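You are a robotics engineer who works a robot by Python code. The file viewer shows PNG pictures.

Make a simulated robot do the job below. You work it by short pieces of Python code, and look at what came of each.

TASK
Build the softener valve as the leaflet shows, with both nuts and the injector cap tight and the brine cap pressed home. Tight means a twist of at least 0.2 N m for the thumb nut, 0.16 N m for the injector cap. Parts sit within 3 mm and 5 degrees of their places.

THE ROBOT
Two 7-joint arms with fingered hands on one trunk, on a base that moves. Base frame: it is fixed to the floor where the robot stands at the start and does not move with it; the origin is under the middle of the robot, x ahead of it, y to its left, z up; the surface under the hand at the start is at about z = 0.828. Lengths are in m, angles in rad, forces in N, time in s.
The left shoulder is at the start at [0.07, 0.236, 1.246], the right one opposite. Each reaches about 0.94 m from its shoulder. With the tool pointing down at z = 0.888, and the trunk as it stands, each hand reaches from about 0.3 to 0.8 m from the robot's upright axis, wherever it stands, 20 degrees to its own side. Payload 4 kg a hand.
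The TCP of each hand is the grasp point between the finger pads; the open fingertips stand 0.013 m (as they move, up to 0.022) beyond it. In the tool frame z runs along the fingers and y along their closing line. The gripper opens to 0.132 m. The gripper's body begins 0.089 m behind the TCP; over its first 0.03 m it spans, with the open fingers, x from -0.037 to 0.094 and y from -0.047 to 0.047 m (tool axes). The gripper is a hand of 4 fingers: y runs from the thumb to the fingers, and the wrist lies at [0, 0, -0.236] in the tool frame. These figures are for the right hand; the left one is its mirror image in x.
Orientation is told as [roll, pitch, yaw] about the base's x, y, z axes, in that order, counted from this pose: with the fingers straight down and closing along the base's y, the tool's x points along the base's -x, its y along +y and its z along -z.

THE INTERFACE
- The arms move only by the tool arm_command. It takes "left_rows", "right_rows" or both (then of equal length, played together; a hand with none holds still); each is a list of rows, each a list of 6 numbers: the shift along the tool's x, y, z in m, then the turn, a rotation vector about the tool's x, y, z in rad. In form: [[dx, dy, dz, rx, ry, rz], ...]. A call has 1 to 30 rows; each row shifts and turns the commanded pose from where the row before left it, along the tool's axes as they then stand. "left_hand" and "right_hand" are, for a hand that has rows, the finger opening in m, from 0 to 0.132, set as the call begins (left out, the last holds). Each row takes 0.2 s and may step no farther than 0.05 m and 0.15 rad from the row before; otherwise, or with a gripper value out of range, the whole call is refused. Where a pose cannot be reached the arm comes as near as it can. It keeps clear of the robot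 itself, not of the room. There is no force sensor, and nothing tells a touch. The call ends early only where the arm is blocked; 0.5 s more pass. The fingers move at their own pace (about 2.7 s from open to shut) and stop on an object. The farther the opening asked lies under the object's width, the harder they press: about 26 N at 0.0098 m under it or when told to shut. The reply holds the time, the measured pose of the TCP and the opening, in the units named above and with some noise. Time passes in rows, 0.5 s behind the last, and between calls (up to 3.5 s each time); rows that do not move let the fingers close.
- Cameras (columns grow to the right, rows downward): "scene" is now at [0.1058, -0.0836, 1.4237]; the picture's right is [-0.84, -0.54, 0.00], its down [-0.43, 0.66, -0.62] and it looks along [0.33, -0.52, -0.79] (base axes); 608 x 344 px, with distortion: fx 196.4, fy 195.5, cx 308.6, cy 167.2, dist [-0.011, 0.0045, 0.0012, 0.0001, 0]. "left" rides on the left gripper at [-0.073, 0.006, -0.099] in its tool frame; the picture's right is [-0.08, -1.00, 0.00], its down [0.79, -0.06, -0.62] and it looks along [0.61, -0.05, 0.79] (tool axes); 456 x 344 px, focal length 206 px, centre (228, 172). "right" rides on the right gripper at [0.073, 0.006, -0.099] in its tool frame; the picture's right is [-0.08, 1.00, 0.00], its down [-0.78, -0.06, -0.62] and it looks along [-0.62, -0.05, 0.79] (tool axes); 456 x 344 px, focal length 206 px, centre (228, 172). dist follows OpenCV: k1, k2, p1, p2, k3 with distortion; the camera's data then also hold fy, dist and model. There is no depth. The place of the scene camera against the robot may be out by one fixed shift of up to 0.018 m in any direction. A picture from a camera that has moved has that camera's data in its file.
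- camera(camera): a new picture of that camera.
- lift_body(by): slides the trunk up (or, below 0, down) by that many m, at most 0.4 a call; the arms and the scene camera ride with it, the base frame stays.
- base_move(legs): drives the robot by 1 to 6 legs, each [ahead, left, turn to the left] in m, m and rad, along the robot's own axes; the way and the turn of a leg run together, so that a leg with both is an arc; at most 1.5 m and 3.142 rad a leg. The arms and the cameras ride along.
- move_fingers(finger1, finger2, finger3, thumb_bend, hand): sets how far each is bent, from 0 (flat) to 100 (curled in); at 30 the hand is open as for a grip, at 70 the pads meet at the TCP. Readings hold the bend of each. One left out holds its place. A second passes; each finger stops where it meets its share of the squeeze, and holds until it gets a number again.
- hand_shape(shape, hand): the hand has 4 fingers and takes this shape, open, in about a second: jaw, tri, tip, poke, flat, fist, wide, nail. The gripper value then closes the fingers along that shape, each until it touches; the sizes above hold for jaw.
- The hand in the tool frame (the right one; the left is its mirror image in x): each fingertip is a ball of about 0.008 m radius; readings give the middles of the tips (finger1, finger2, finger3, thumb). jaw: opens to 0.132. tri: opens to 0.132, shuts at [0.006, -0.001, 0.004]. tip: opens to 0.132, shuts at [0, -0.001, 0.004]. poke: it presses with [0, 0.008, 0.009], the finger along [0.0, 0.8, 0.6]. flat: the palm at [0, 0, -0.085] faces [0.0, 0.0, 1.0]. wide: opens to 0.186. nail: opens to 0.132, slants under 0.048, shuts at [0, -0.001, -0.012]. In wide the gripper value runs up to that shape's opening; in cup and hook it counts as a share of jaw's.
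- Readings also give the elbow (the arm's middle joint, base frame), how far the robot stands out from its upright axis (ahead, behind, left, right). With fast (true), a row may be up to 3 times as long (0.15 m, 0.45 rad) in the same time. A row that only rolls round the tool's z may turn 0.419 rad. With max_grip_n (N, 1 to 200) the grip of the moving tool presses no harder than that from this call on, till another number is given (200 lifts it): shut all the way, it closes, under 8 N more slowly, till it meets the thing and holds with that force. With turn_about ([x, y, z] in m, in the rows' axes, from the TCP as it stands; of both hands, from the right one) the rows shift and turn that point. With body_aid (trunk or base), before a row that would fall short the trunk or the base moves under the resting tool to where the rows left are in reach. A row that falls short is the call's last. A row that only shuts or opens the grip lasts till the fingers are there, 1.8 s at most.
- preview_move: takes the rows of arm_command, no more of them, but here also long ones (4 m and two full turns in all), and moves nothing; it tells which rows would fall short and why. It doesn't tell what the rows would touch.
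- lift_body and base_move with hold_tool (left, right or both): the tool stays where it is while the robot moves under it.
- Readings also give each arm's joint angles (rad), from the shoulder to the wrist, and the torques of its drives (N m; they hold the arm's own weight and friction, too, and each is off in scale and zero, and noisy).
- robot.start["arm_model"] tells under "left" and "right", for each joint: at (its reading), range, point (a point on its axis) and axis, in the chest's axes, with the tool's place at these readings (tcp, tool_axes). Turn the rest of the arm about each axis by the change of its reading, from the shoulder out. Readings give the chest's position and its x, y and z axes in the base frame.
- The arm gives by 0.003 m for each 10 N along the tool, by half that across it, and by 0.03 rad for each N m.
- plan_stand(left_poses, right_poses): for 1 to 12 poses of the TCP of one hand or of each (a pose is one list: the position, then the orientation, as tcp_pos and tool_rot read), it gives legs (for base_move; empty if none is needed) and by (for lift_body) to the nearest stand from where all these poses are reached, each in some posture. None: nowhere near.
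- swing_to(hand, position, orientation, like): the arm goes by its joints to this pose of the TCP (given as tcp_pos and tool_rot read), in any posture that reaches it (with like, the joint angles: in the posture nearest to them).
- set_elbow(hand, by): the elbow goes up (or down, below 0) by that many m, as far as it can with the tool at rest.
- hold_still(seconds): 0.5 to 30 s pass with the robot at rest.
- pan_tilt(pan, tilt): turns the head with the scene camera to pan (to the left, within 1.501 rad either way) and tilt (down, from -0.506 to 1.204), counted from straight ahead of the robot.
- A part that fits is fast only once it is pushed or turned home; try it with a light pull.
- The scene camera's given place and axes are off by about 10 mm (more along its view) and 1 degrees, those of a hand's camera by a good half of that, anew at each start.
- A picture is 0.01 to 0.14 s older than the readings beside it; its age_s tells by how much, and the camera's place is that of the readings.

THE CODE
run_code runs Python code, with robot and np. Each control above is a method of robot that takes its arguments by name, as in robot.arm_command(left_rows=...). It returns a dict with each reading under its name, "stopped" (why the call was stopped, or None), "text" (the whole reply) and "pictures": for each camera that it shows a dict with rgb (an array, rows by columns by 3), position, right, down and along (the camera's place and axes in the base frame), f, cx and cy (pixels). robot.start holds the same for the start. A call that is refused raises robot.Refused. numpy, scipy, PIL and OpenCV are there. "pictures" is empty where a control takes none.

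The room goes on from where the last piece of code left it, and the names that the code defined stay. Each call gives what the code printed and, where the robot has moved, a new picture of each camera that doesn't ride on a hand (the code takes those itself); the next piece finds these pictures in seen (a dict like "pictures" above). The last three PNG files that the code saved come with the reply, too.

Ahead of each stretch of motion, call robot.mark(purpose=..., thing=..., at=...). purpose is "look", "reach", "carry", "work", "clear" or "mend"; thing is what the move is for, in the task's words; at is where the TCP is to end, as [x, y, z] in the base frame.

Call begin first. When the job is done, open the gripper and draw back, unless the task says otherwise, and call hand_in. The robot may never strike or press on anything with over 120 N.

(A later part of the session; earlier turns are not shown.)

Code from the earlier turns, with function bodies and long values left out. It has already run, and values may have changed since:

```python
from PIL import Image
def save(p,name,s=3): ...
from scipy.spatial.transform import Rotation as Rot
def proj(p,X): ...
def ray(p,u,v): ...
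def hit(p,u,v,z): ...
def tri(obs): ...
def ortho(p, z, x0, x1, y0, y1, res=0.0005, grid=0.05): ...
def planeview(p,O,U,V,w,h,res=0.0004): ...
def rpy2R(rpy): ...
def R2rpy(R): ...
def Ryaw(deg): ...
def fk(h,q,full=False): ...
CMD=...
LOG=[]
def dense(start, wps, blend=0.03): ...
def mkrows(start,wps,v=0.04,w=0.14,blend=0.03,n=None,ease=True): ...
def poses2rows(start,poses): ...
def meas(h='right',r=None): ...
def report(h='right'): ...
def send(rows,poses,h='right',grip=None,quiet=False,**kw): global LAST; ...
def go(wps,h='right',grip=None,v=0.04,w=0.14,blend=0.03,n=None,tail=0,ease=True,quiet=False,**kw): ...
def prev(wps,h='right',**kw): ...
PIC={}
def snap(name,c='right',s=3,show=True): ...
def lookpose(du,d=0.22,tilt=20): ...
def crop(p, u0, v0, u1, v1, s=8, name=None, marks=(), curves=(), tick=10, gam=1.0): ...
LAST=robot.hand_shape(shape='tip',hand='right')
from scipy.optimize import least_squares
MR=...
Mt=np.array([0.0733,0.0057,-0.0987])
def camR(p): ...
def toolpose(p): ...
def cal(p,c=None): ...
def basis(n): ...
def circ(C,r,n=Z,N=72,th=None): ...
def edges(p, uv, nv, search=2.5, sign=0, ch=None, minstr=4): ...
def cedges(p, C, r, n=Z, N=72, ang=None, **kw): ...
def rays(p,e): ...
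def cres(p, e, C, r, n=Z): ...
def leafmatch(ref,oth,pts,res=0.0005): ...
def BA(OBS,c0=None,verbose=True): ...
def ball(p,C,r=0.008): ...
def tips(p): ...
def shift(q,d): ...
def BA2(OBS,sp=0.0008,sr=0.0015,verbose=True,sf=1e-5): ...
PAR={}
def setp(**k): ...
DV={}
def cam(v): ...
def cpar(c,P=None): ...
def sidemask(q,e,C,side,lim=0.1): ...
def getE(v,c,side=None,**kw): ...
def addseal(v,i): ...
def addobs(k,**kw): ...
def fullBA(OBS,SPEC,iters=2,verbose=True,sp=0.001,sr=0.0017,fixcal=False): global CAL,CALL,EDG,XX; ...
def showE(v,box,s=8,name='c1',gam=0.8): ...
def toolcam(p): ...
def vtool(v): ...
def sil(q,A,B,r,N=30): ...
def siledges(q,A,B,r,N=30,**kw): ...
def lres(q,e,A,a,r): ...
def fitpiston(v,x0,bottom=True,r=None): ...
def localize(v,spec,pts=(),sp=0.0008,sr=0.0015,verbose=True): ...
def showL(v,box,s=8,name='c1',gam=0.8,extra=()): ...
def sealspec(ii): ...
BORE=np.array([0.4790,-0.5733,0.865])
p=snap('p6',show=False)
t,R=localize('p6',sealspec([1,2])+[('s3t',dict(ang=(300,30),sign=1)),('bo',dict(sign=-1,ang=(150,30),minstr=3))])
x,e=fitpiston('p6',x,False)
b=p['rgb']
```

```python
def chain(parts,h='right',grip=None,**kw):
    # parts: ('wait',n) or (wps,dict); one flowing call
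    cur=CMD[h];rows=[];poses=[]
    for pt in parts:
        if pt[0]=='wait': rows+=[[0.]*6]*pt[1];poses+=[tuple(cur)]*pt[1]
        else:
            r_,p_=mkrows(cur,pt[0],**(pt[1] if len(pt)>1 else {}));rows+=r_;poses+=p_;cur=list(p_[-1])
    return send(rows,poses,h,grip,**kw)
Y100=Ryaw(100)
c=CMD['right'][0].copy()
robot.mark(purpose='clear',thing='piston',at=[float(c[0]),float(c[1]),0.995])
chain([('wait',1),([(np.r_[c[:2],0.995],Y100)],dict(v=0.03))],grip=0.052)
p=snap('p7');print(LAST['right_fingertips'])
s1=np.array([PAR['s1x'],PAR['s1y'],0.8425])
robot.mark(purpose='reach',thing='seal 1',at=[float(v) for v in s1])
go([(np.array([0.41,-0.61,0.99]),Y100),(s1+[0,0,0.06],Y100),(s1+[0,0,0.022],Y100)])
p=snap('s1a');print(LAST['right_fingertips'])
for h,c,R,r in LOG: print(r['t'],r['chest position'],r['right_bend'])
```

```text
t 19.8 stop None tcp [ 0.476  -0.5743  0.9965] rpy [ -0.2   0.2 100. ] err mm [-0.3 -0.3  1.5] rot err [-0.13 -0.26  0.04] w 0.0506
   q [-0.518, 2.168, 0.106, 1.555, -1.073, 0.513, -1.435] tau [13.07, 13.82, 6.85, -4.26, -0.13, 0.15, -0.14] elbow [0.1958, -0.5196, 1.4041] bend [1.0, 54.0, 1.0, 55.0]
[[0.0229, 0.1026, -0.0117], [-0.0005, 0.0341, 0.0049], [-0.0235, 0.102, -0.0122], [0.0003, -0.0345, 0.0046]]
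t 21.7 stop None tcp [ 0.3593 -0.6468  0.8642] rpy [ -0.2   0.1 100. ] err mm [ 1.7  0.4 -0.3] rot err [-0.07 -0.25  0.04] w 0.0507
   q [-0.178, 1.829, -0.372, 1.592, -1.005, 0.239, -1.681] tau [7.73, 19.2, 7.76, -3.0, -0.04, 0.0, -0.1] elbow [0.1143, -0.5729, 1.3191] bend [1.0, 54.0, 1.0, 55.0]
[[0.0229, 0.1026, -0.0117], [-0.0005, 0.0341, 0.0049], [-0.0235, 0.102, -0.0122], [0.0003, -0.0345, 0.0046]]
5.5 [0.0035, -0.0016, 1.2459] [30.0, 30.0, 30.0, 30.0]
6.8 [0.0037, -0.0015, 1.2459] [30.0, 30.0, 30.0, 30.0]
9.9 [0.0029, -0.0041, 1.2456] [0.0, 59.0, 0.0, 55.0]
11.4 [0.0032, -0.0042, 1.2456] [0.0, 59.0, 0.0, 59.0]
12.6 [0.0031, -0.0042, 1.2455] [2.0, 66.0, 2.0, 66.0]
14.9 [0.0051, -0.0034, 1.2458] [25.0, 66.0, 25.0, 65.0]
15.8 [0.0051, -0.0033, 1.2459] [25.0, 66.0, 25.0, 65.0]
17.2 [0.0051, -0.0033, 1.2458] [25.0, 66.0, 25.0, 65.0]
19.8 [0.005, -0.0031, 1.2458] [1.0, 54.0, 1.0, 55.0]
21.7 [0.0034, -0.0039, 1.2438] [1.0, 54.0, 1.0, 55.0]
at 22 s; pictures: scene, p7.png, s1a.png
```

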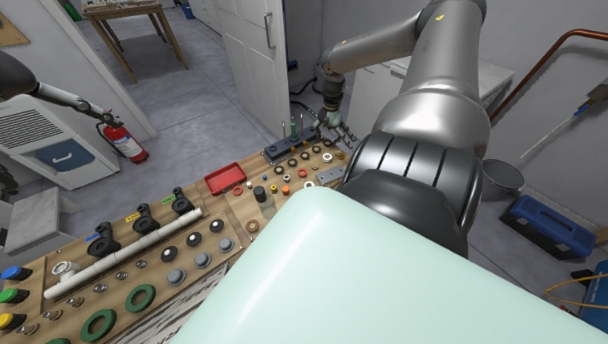

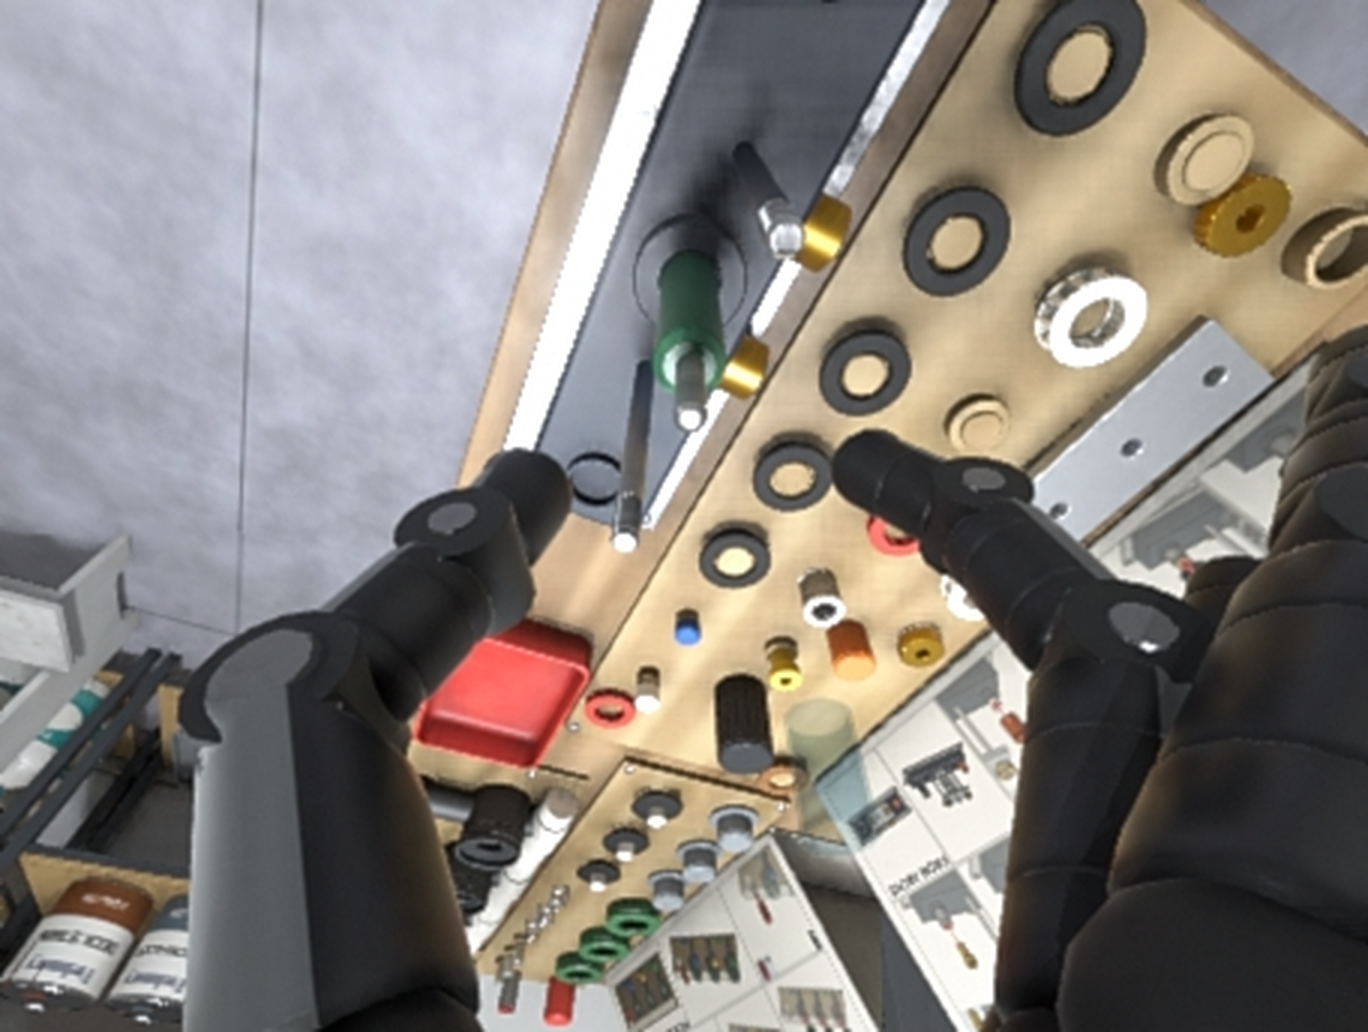

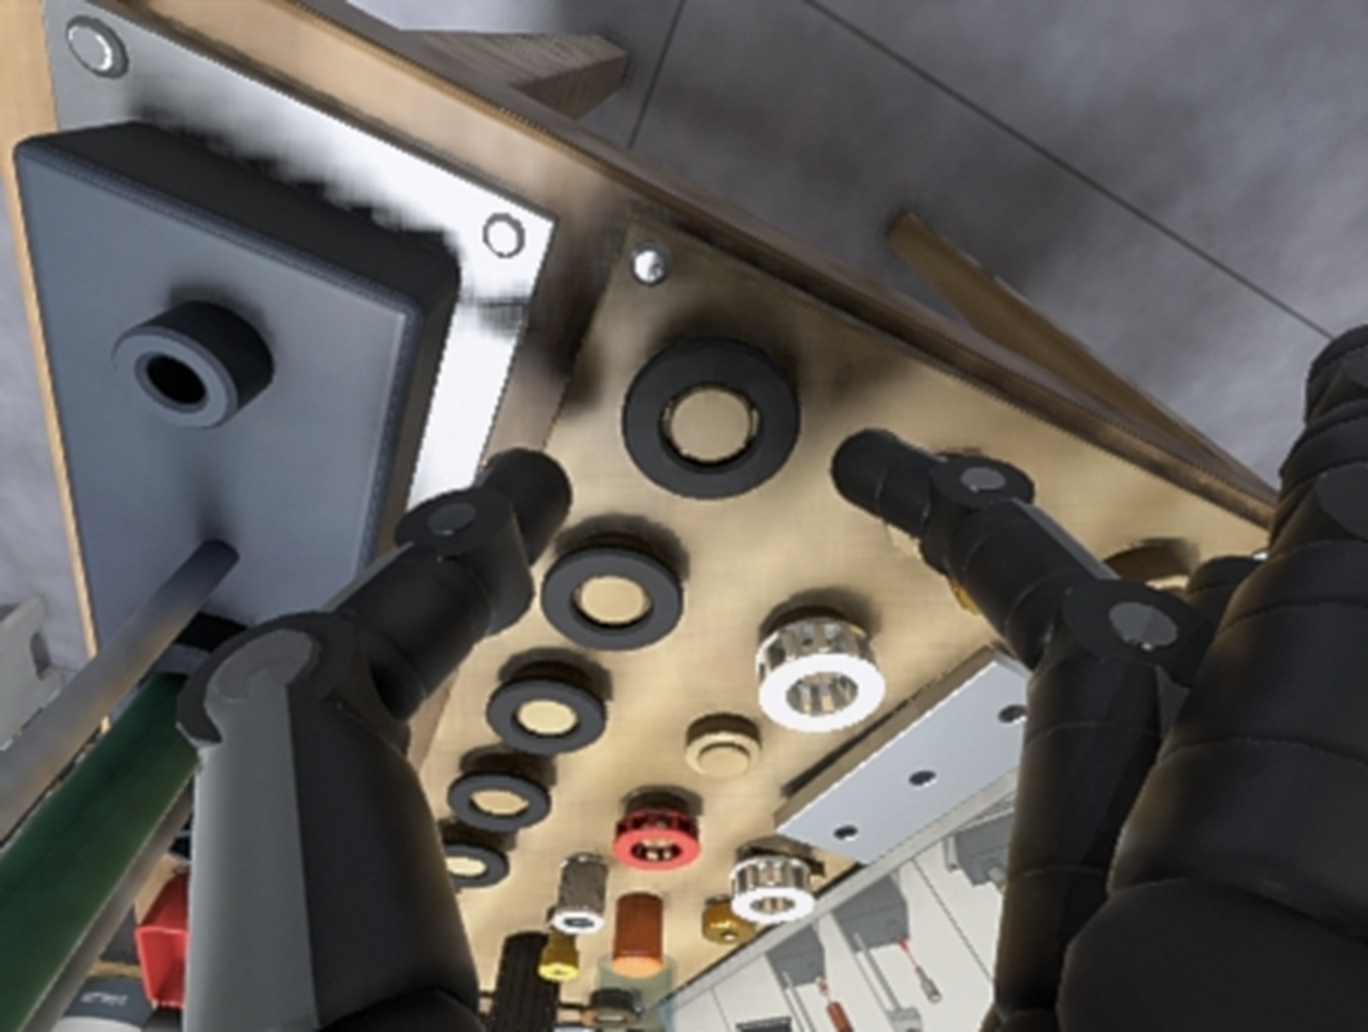

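```python
t,R=localize('p7',sealspec([1,2,3,4,5])+[('nAi',dict(sign=1)),('nAo',dict(side='far')),('wAi',dict(sign=1)),('wAo',dict(side='far',sign=-1))])
t,R=localize('s1a',sealspec([1,2,3,4])+[('wAo',dict(side='far',sign=-1))])
showL('s1a',(140,70,320,300),5)
crop(PIC['s1a'],0,0,200,200,6,'c2',gam=0.7)
q=cam('p7');crop(PIC['p7'],180,40,280,190,8,'c3',curves=[proj(q,circ([0.479,-0.5733,0.9355],0.01)),proj(q,circ([0.479,-0.5733,0.965],0.003)),proj(q,circ([0.479,-0.5733,0.865],0.019))])
```

```text
p7 DV [-0.5  0.9 -1.1  0.5 -1.7 -1.1] tool [ 0.4771 -0.5721  0.9945] [ -0.36   0.03 100.14] vs cmd mm [119.4  75.1 130. ] [('s1t', 28, 0.2), ('s2t', 33, 0.1), ('s3t', 33, 0.1), ('s4t', 31, 0.1), ('s5t', 34, 0.1), ('nAi', 72, 0.35), ('nAo', 33, 0.1), ('wAi', 72, 0.2), ('wAo', 34, 0.25)]
s1a DV [-0.7  0.4 -1.   1.1 -4.3 -0.2] tool [ 0.3598 -0.6449  0.8631] [ -0.41   0.05 100.18] vs cmd mm [ 2.1  2.3 -1.4] [('s1t', 33, 0.1), ('s2t', 34, 0.11), ('s3t', 22, 0.1), ('s4t', 18, 0.1), ('wAo', 33, 0.3)]
at 22 s; pictures: c1.png, c2.png, c3.png
```

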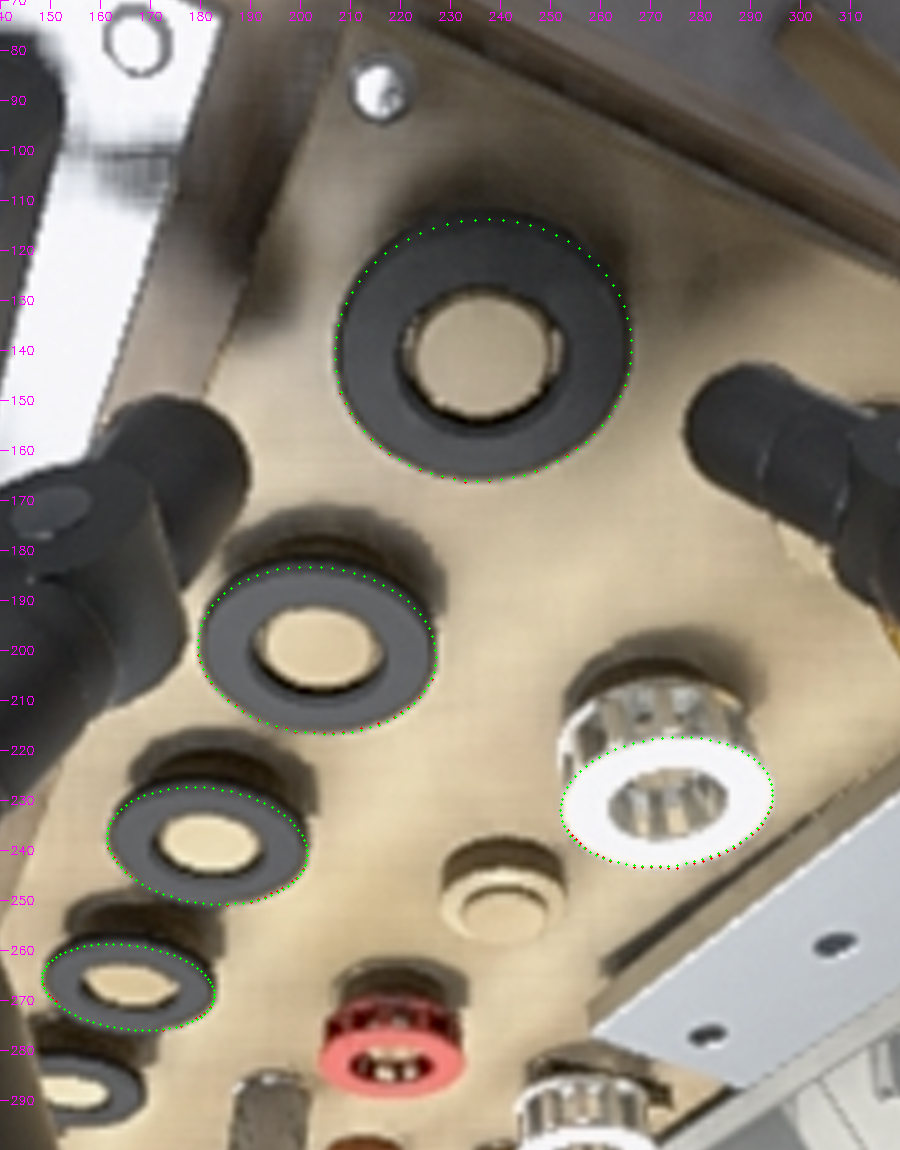

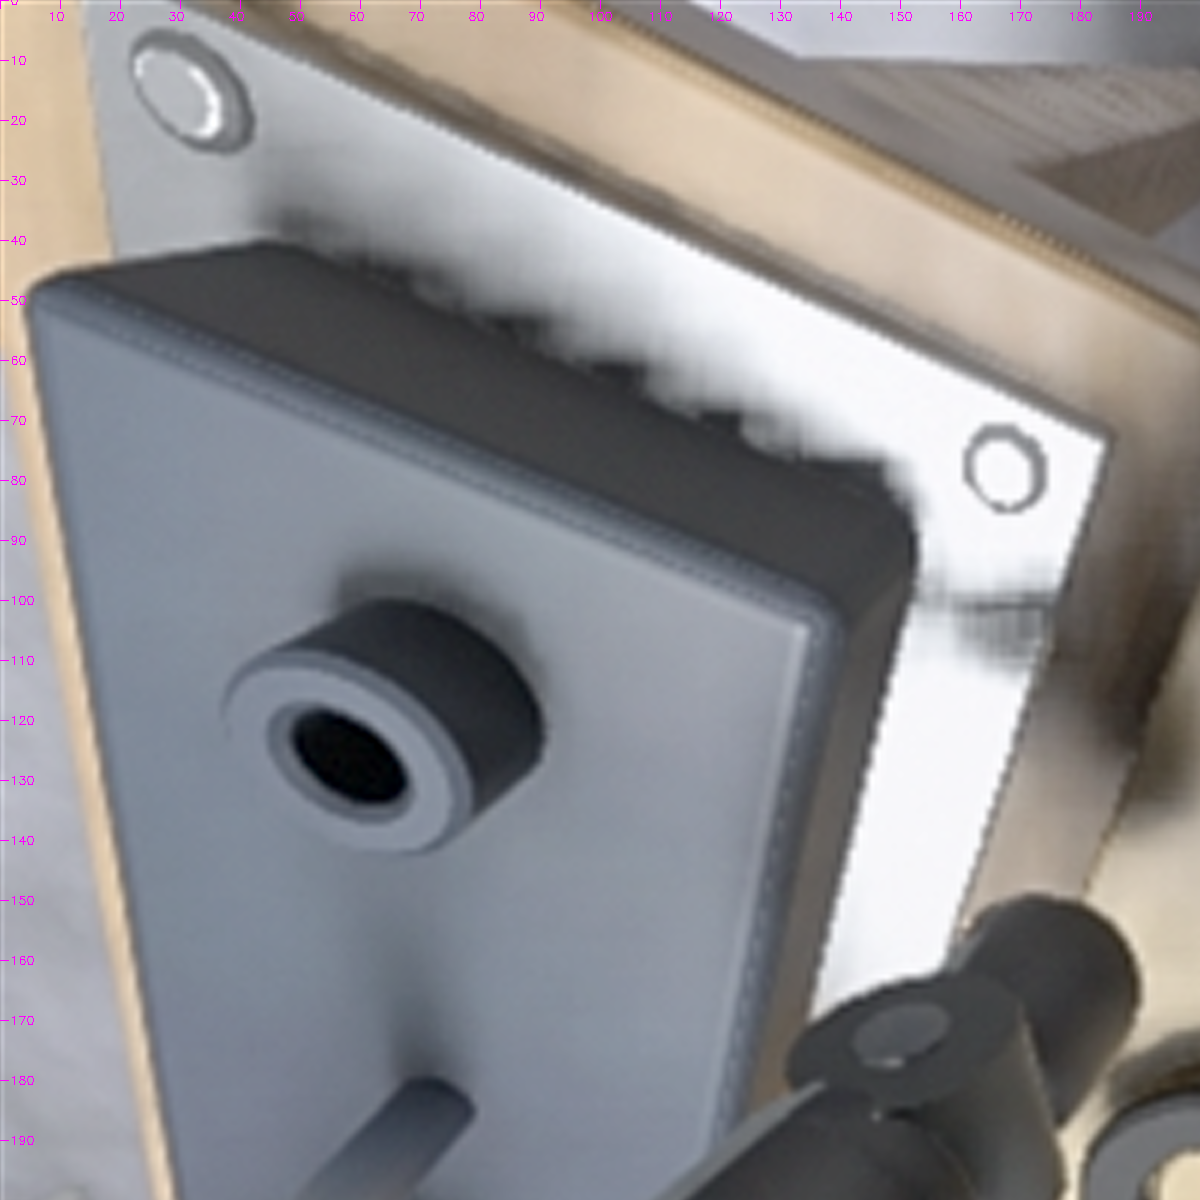

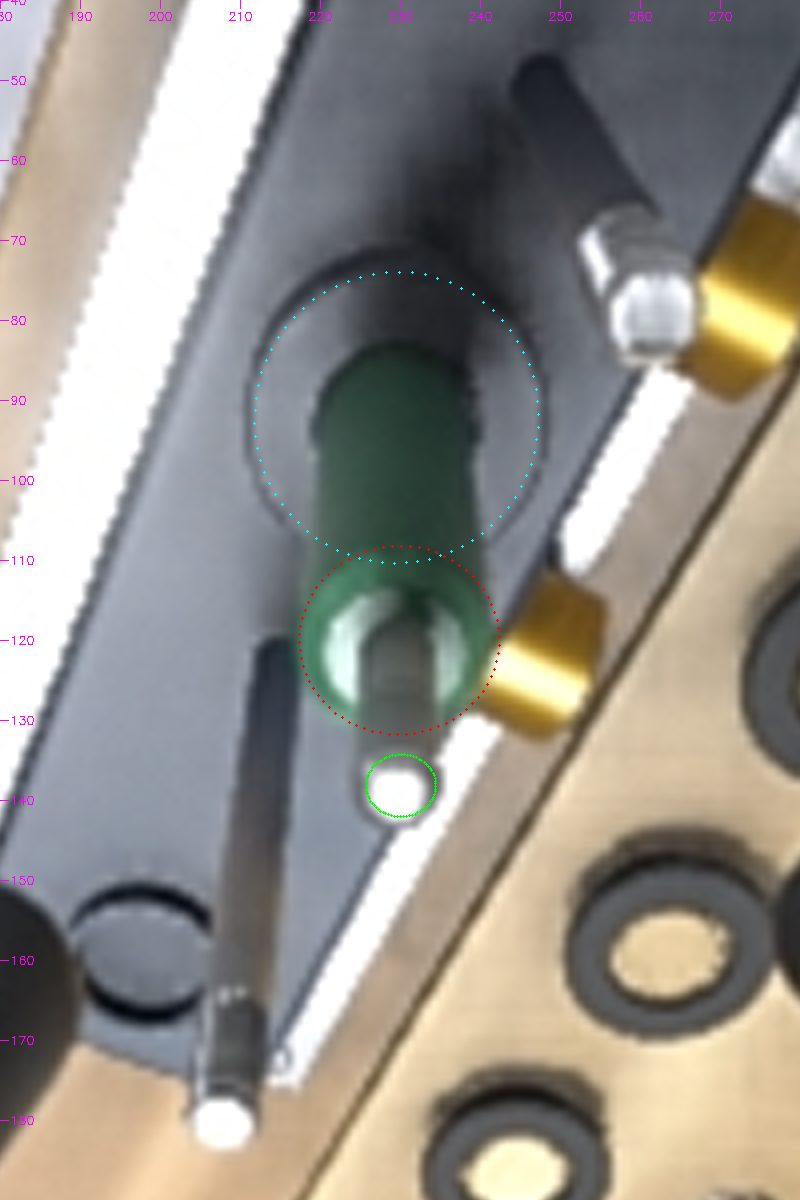

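```python
go([(CMD['right'][0]+(s1-t),Y100)],v=0.012)
p=snap('s1b',show=False)
t,R=localize('s1b',sealspec([1,2,3])+[('wAo',dict(side='far',sign=-1))])
print((t-s1)*1e3)
showL('s1b',(140,70,320,300),5)
```

```text
t 23.4 stop None tcp [ 0.357  -0.6486  0.8448] rpy [ -0.2   0.2 100. ] err mm [1.5 0.9 0.9] rot err [-0.13 -0.26  0.04] w 0.0507
   q [-0.223, 1.792, -0.349, 1.567, -0.986, 0.215, -1.698] tau [7.36, 19.33, 7.8, -2.27, -0.08, 0.06, -0.11] elbow [0.1103, -0.5769, 1.3029] bend [1.0, 54.0, 1.0, 55.0]
s1b DV [ 0.2  0.7 -1.7  0.3 -6.1 -1.3] tool [ 0.3566 -0.6474  0.8426] [ -0.5   0.1 100.1] vs cmd mm [ 1.1  2.1 -1.3] [('s1t', 34, 0.1), ('s2t', 25, 0.1), ('s3t', 18, 0.2), ('wAo', 33, 0.2)]
[-1.0262 -0.2095  0.124 ]
at 23 s; pictures: scene, c1.png
```

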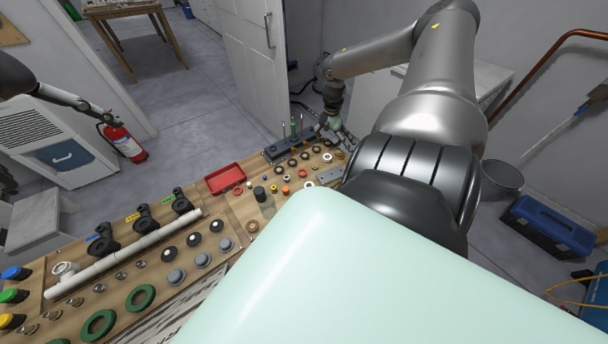

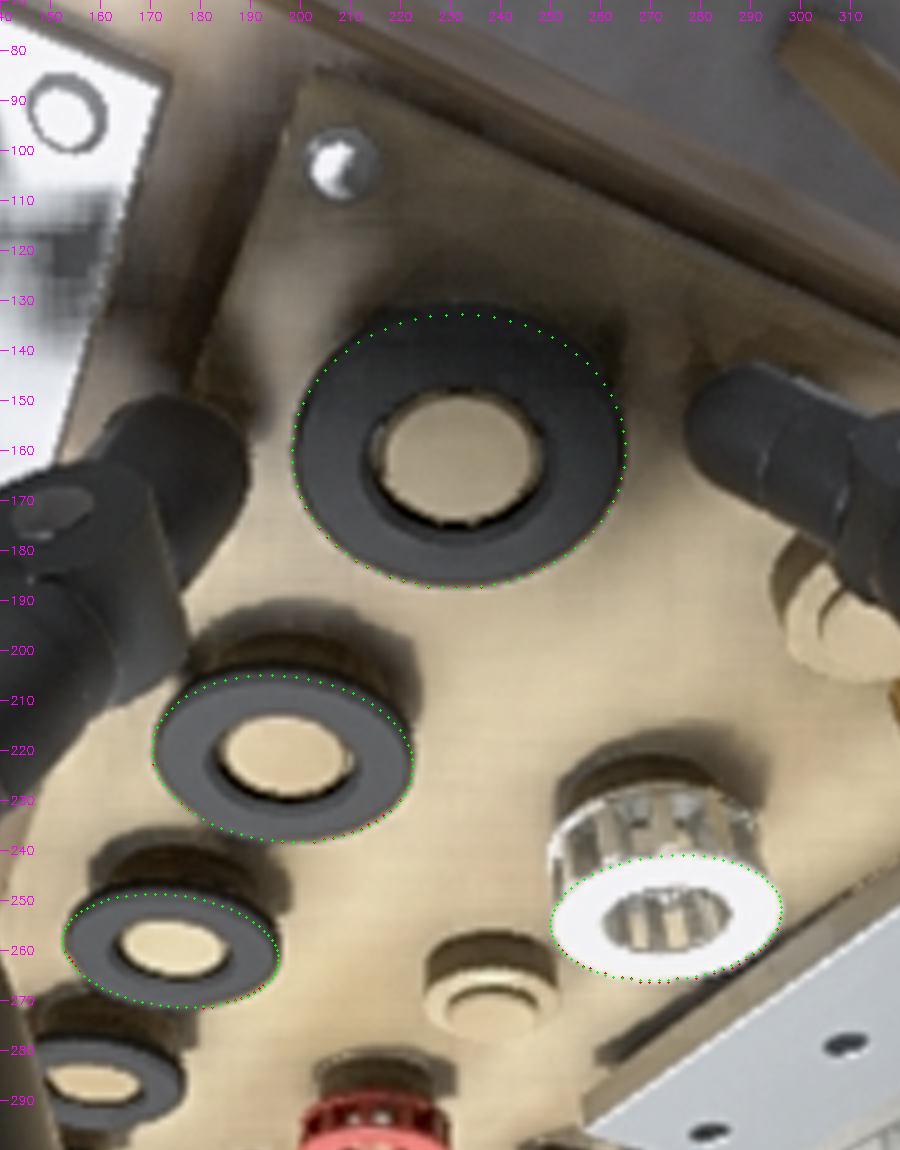

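```python
c=CMD['right'][0].copy()
robot.mark(purpose='carry',thing='seal 1',at=[0.479,-0.5733,0.89])
chain([('wait',2),([(c+[0,0,0.025],Y100)],dict(v=0.012))],grip=0.028,max_grip_n=8)
p=snap('s1c',show=False);print(LAST['right_fingertips'])
crop(p,140,70,320,260,6,'c1',gam=0.7)
```

```text
t 25.5 stop None tcp [ 0.3551 -0.6493  0.8702] rpy [ -0.2   0.2 100. ] err mm [-0.4  0.2  1.3] rot err [-0.13 -0.26  0.04] w 0.0364
   q [-0.143, 1.85, -0.419, 1.602, -0.99, 0.257, -1.677] tau [7.55, 19.27, 7.39, -2.27, 0.0, 0.01, -0.15] elbow [0.1083, -0.5753, 1.3241] bend [12.0, 59.0, 12.0, 59.0]
[[0.0234, 0.0915, -0.0034], [0.0001, 0.0259, 0.0046], [-0.0235, 0.0907, -0.0023], [-0.0001, -0.0272, 0.004]]
at 26 s; pictures: scene, c1.png
```

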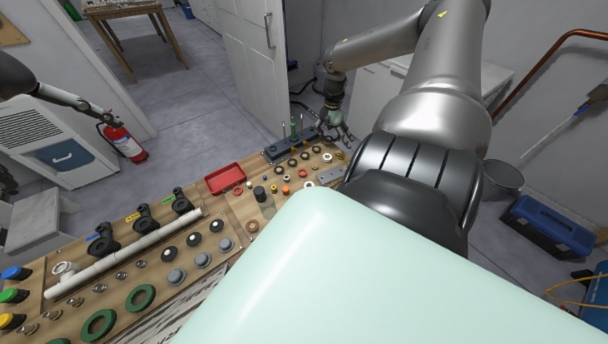

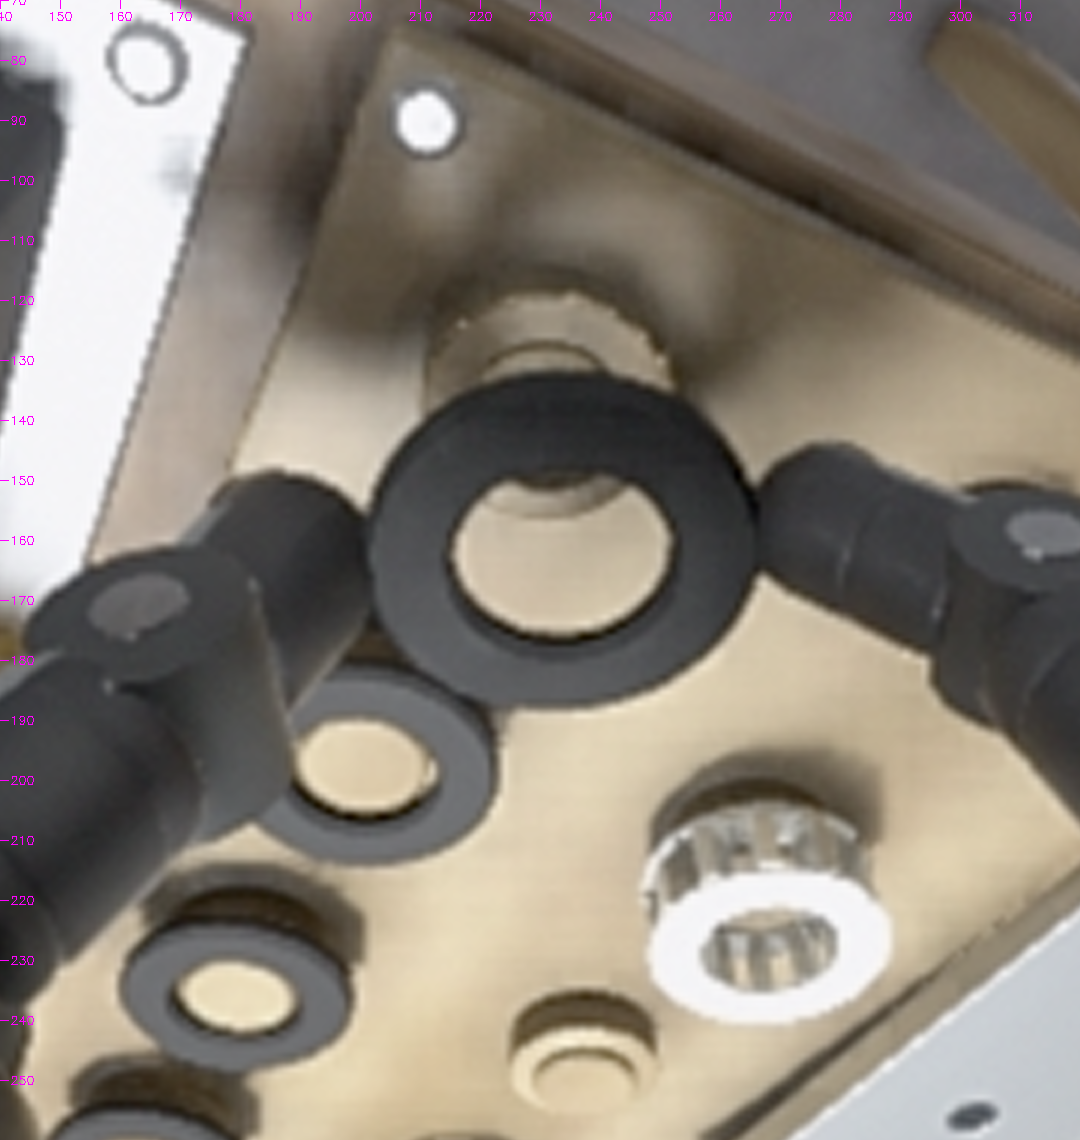

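```python
def fitring(v,x0,ro,ri,h,kw_top=None,kw_bot=None,kw_in=None,free_r=False,show=True,box=(180,110,290,210),name='c1',zsd=0.001,tsd=0.1):
    # x: top-face centre (tool), normal tilt (2); normal points along +z (down)
    q=toolcam(PIC[v]);x=np.r_[x0[:5],ro,ri,h];xi=x.copy()
    def un(x):
        a=np.array([x[3],x[4],1.]);a/=np.linalg.norm(a);return x[:3],a,x[5],x[6],x[7]
    for it in range(4):
        T,a,Ro,Ri,H=un(x);s=[4,2.5,1.5,1.5][it]
        E=[cedges(q,T,Ro,a,search=s,**{'ang':(25,155),**(kw_top or {})}),
           cedges(q,T+a*H,Ro,a,search=s,**{'ang':(205,335),**(kw_bot or {})}),
           cedges(q,T,Ri,a,search=s,**{'ang':(185,355),**(kw_in or {})})]
        def f(x):
            T,a,Ro,Ri,H=un(x);sd=0.001 if free_r else 0.00015
            return np.concatenate([cres(q,E[0],T,Ro,a),cres(q,E[1],T+a*H,Ro,a),cres(q,E[2],T,Ri,a),[(x[2]-xi[2])/zsd*.3,x[3]/tsd*.3,x[4]/tsd*.3],(x[5:]-xi[5:])/sd*0.5])
        r=least_squares(f,x,loss='soft_l1',f_scale=0.3,x_scale=0.001);x=r.x
    T,a,Ro,Ri,H=un(x);print(v,'held top',np.round(T*1e3,2),'tilt deg',np.round(np.degrees(a[:2]),1),'ro,ri,h',np.round(x[5:]*1e3,2),'n',[len(e) for e in E],'med',round(float(np.median(np.abs(r.fun))),2))
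    if show: crop(PIC[v],*box,9,name,gam=0.7,curves=[np.concatenate(E),np.concatenate([proj(q,circ(T,Ro,a)),proj(q,circ(T,Ri,a)),proj(q,circ(T+a*H,Ro,a))])])
    return x
xs=fitring('s1c',[0,0,0.0025,0,0],0.0195,0.011,0.004,dict(sign=1),dict(sign=1),dict(sign=-1),free_r=True)
Y90=Ryaw(90)
PIS=np.array([0.4792,-0.5733,0.938])
def toolfor(target,off,R): return np.asarray(target)-R@np.asarray(off)
ERR=np.array([0.001,0.0015,0.0])
tg=toolfor(PIS+[0,0,0.005],xs[:3]+[0,0,0.004],Y90)-ERR;print(tg)
c=CMD['right'][0].copy()
go([(np.array([0.385,-0.63,0.985]),Ryaw(96)),(np.r_[tg[:2],0.992],Y90),(tg,Y90)],blend=0.018,v=0.035)
p=snap('s1d')
```

```text
s1c held top [-1.18 -0.    2.36] tilt deg [ 0.4 -3.7] ro,ri,h [19.95 10.92  2.85] n [24, 25, 30] med 0.18
[ 0.4782 -0.576   0.9494]
t 27.8 stop None tcp [ 0.4764 -0.5745  0.9492] rpy [ 0.2 -0.2 90. ] err mm [-1.8  1.5 -0.2] rot err [0.23 0.17 0.01] w 0.0341
   q [-0.639, 2.129, 0.154, 1.538, -1.018, 0.459, -1.244] tau [13.95, 12.3, 6.5, -3.99, -0.2, 0.0, -0.07] elbow [0.2044, -0.5258, 1.3792] bend [14.0, 59.0, 14.0, 60.0]
at 28 s; pictures: scene, c1.png, s1d.png
```

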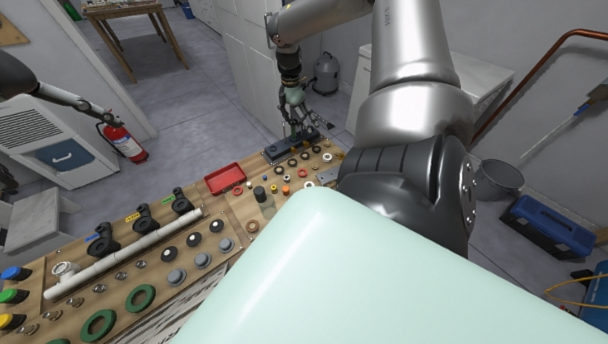

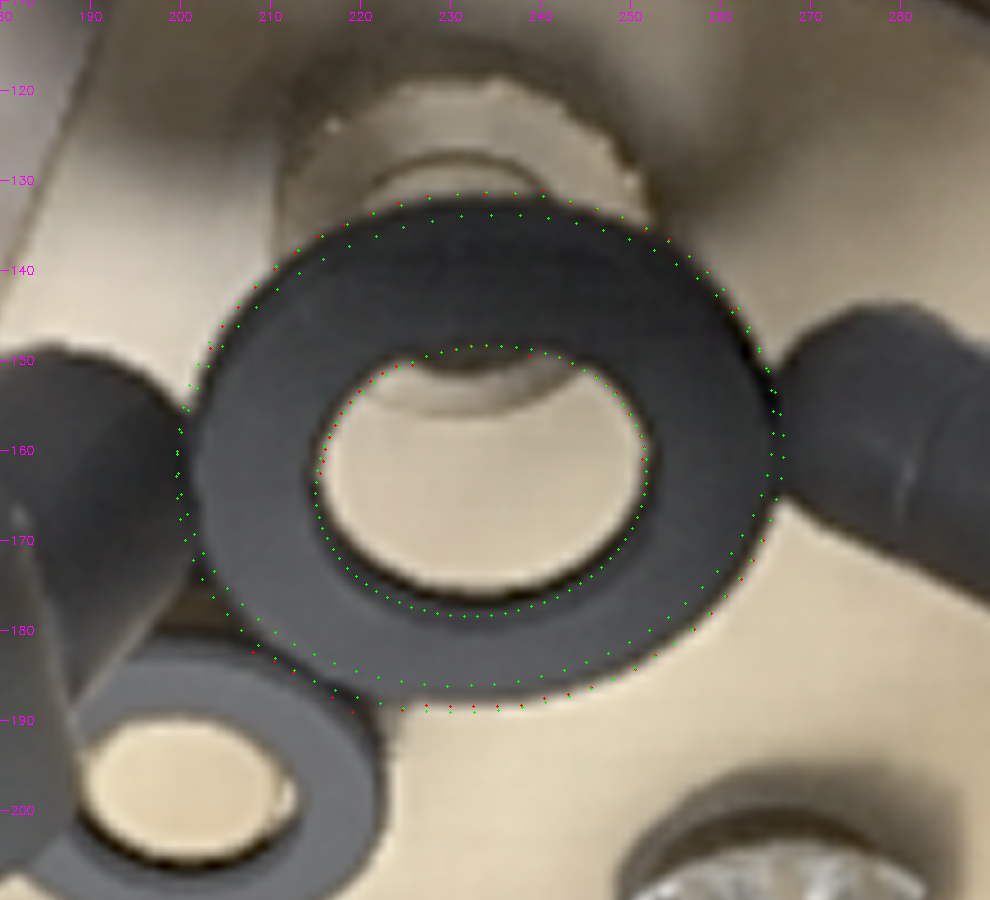

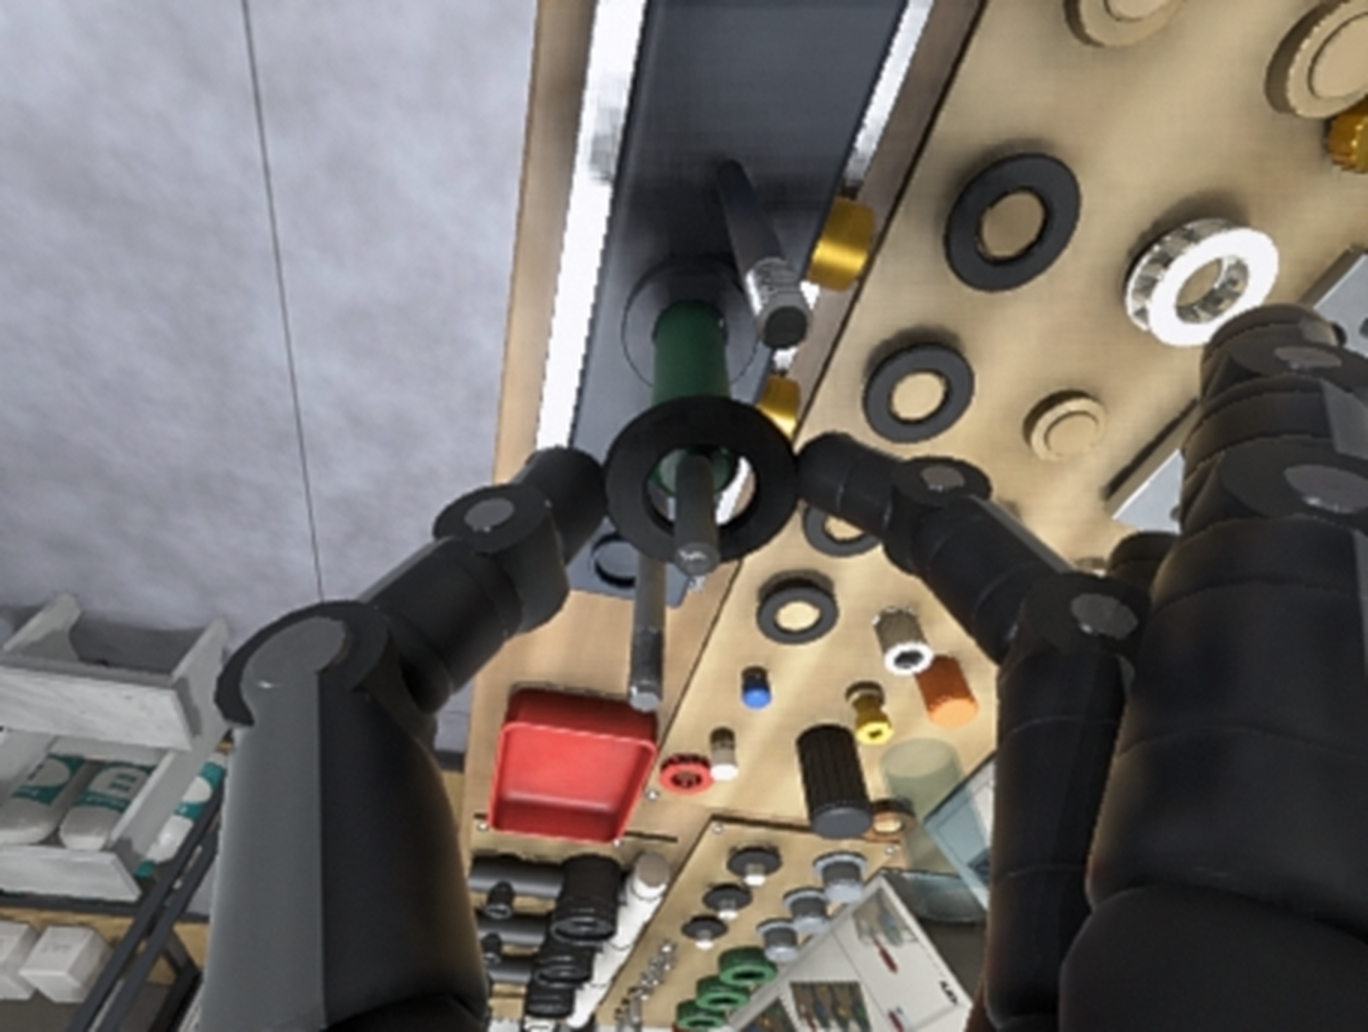

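```python
t,R=localize('s1d',sealspec([2,3,5])+[('wAo',dict(side='far',sign=-1,ang=(300,40))),('wAi',dict(sign=1)),('bo',dict(sign=-1,ang=(130,250),minstr=3))])
xs=fitring('s1d',xs,0.0196,0.011,0.0035,dict(ang=[(20,70),(125,160)],sign=1),dict(sign=1),dict(sign=-1,ang=[(185,230),(310,355)]),box=(190,90,280,210))
print('ring bottom',t+R@(xs[:3]+[0,0,0.004]))
q=cam('s1d')
crop(PIC['s1d'],190,40,290,250,6,'c2',gam=0.7,curves=[proj(q,circ(np.r_[PIS[:2],0.9355],0.01)),proj(q,circ(np.r_[PIS[:2],0.965],0.003)),proj(q,circ([0.4646,-0.613,0.9645],0.003)),proj(q,circ([0.4929,-0.5333,0.9645],0.003))])
```

```text
s1d DV [-0.  -0.2 -0.6  0.7 -1.   0.4] tool [ 0.4775 -0.5736  0.9481] [ 0.03 -0.24 89.99] vs cmd mm [-0.7  2.4 -1.3] [('s2t', 34, 0.19), ('s3t', 33, 0.11), ('s5t', 33, 0.1), ('wAo', 15, 0.11), ('wAi', 72, 0.12), ('bo', 24, 0.35)]
s1d held top [-1.27 -0.08  2.76] tilt deg [ 0.2 -2. ] ro,ri,h [19.63 10.85  3.51] n [16, 26, 16] med 0.1
ring bottom [ 0.4776 -0.5723  0.9413]
at 28 s; pictures: c1.png, c2.png
```

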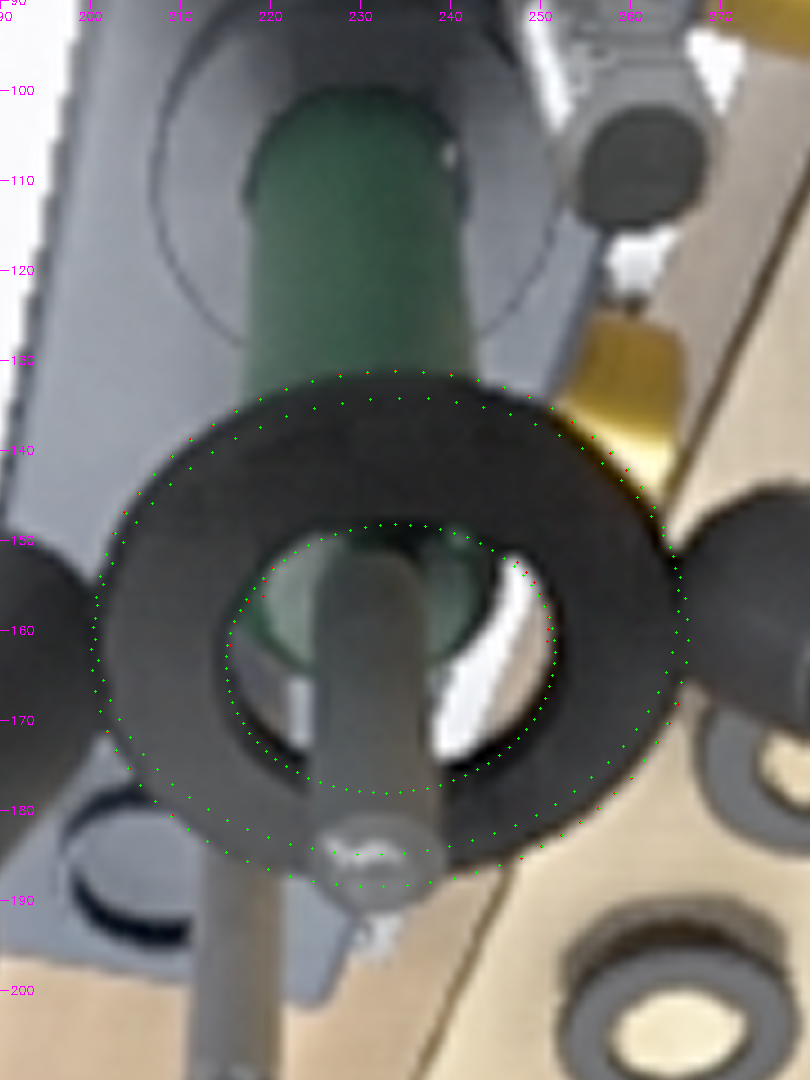

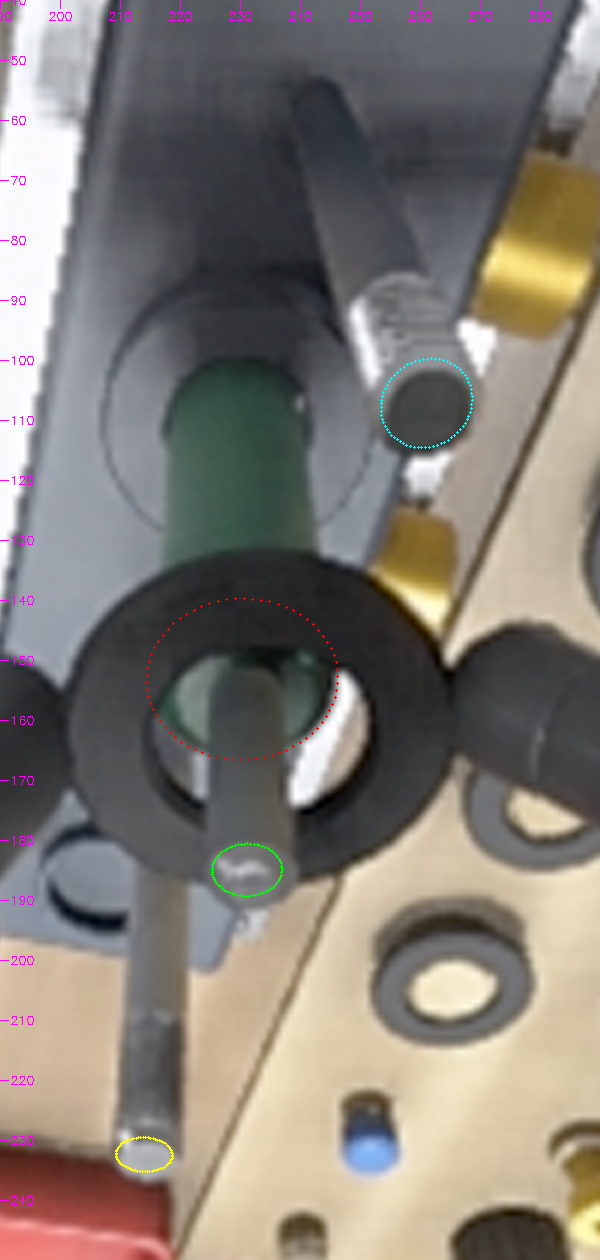

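```python
c=CMD['right'][0]+[0.0015,-0.0009,0]
go([(c+[0,0,-0.003],Y90),(c+[0,0,-0.036],Y90)],v=0.01,blend=0)
p=snap('s1e')
t,R=localize('s1e',sealspec([2,3,5])+[('bo',dict(sign=-1,ang=(170,250),minstr=3))])
xs=fitring('s1e',xs,0.0196,0.011,0.0035,dict(ang=[(20,50),(135,160)],sign=1),dict(sign=1),dict(sign=-1,ang=[(185,355)]),box=(190,90,280,210))
print('ring bottom',t+R@(xs[:3]+[0,0,0.004]))
```

```text
t 30.0 stop None tcp [ 0.4798 -0.5769  0.915 ] rpy [ 0.   0.1 90.1] err mm [ 0.1 -0.   1.6] rot err [-0.11 -0.    0.07] w 0.0351
   q [-0.735, 2.119, 0.171, 1.522, -0.942, 0.421, -1.223] tau [13.27, 12.55, 7.16, -4.34, 0.04, 0.09, -0.12] elbow [0.2184, -0.5286, 1.3634] bend [24.0, 59.0, 24.0, 59.0]
s1e DV [ 0.4  1.1 -0.1 -0.7 -0.5  0.1] tool [ 0.4794 -0.5746  0.9136] [-0.15  0.09 90.14] vs cmd mm [-0.3  2.3  0.2] [('s2t', 34, 0.11), ('s3t', 16, 0.1), ('s5t', 33, 0.09), ('bo', 9, 0.54)]
s1e held top [-1.48 -0.05  2.78] tilt deg [-0.2 -2.3] ro,ri,h [19.65 10.72  3.52] n [11, 24, 23] med 0.1
ring bottom [ 0.4795 -0.5731  0.9068]
at 30 s; pictures: scene, s1e.png, c1.png
```

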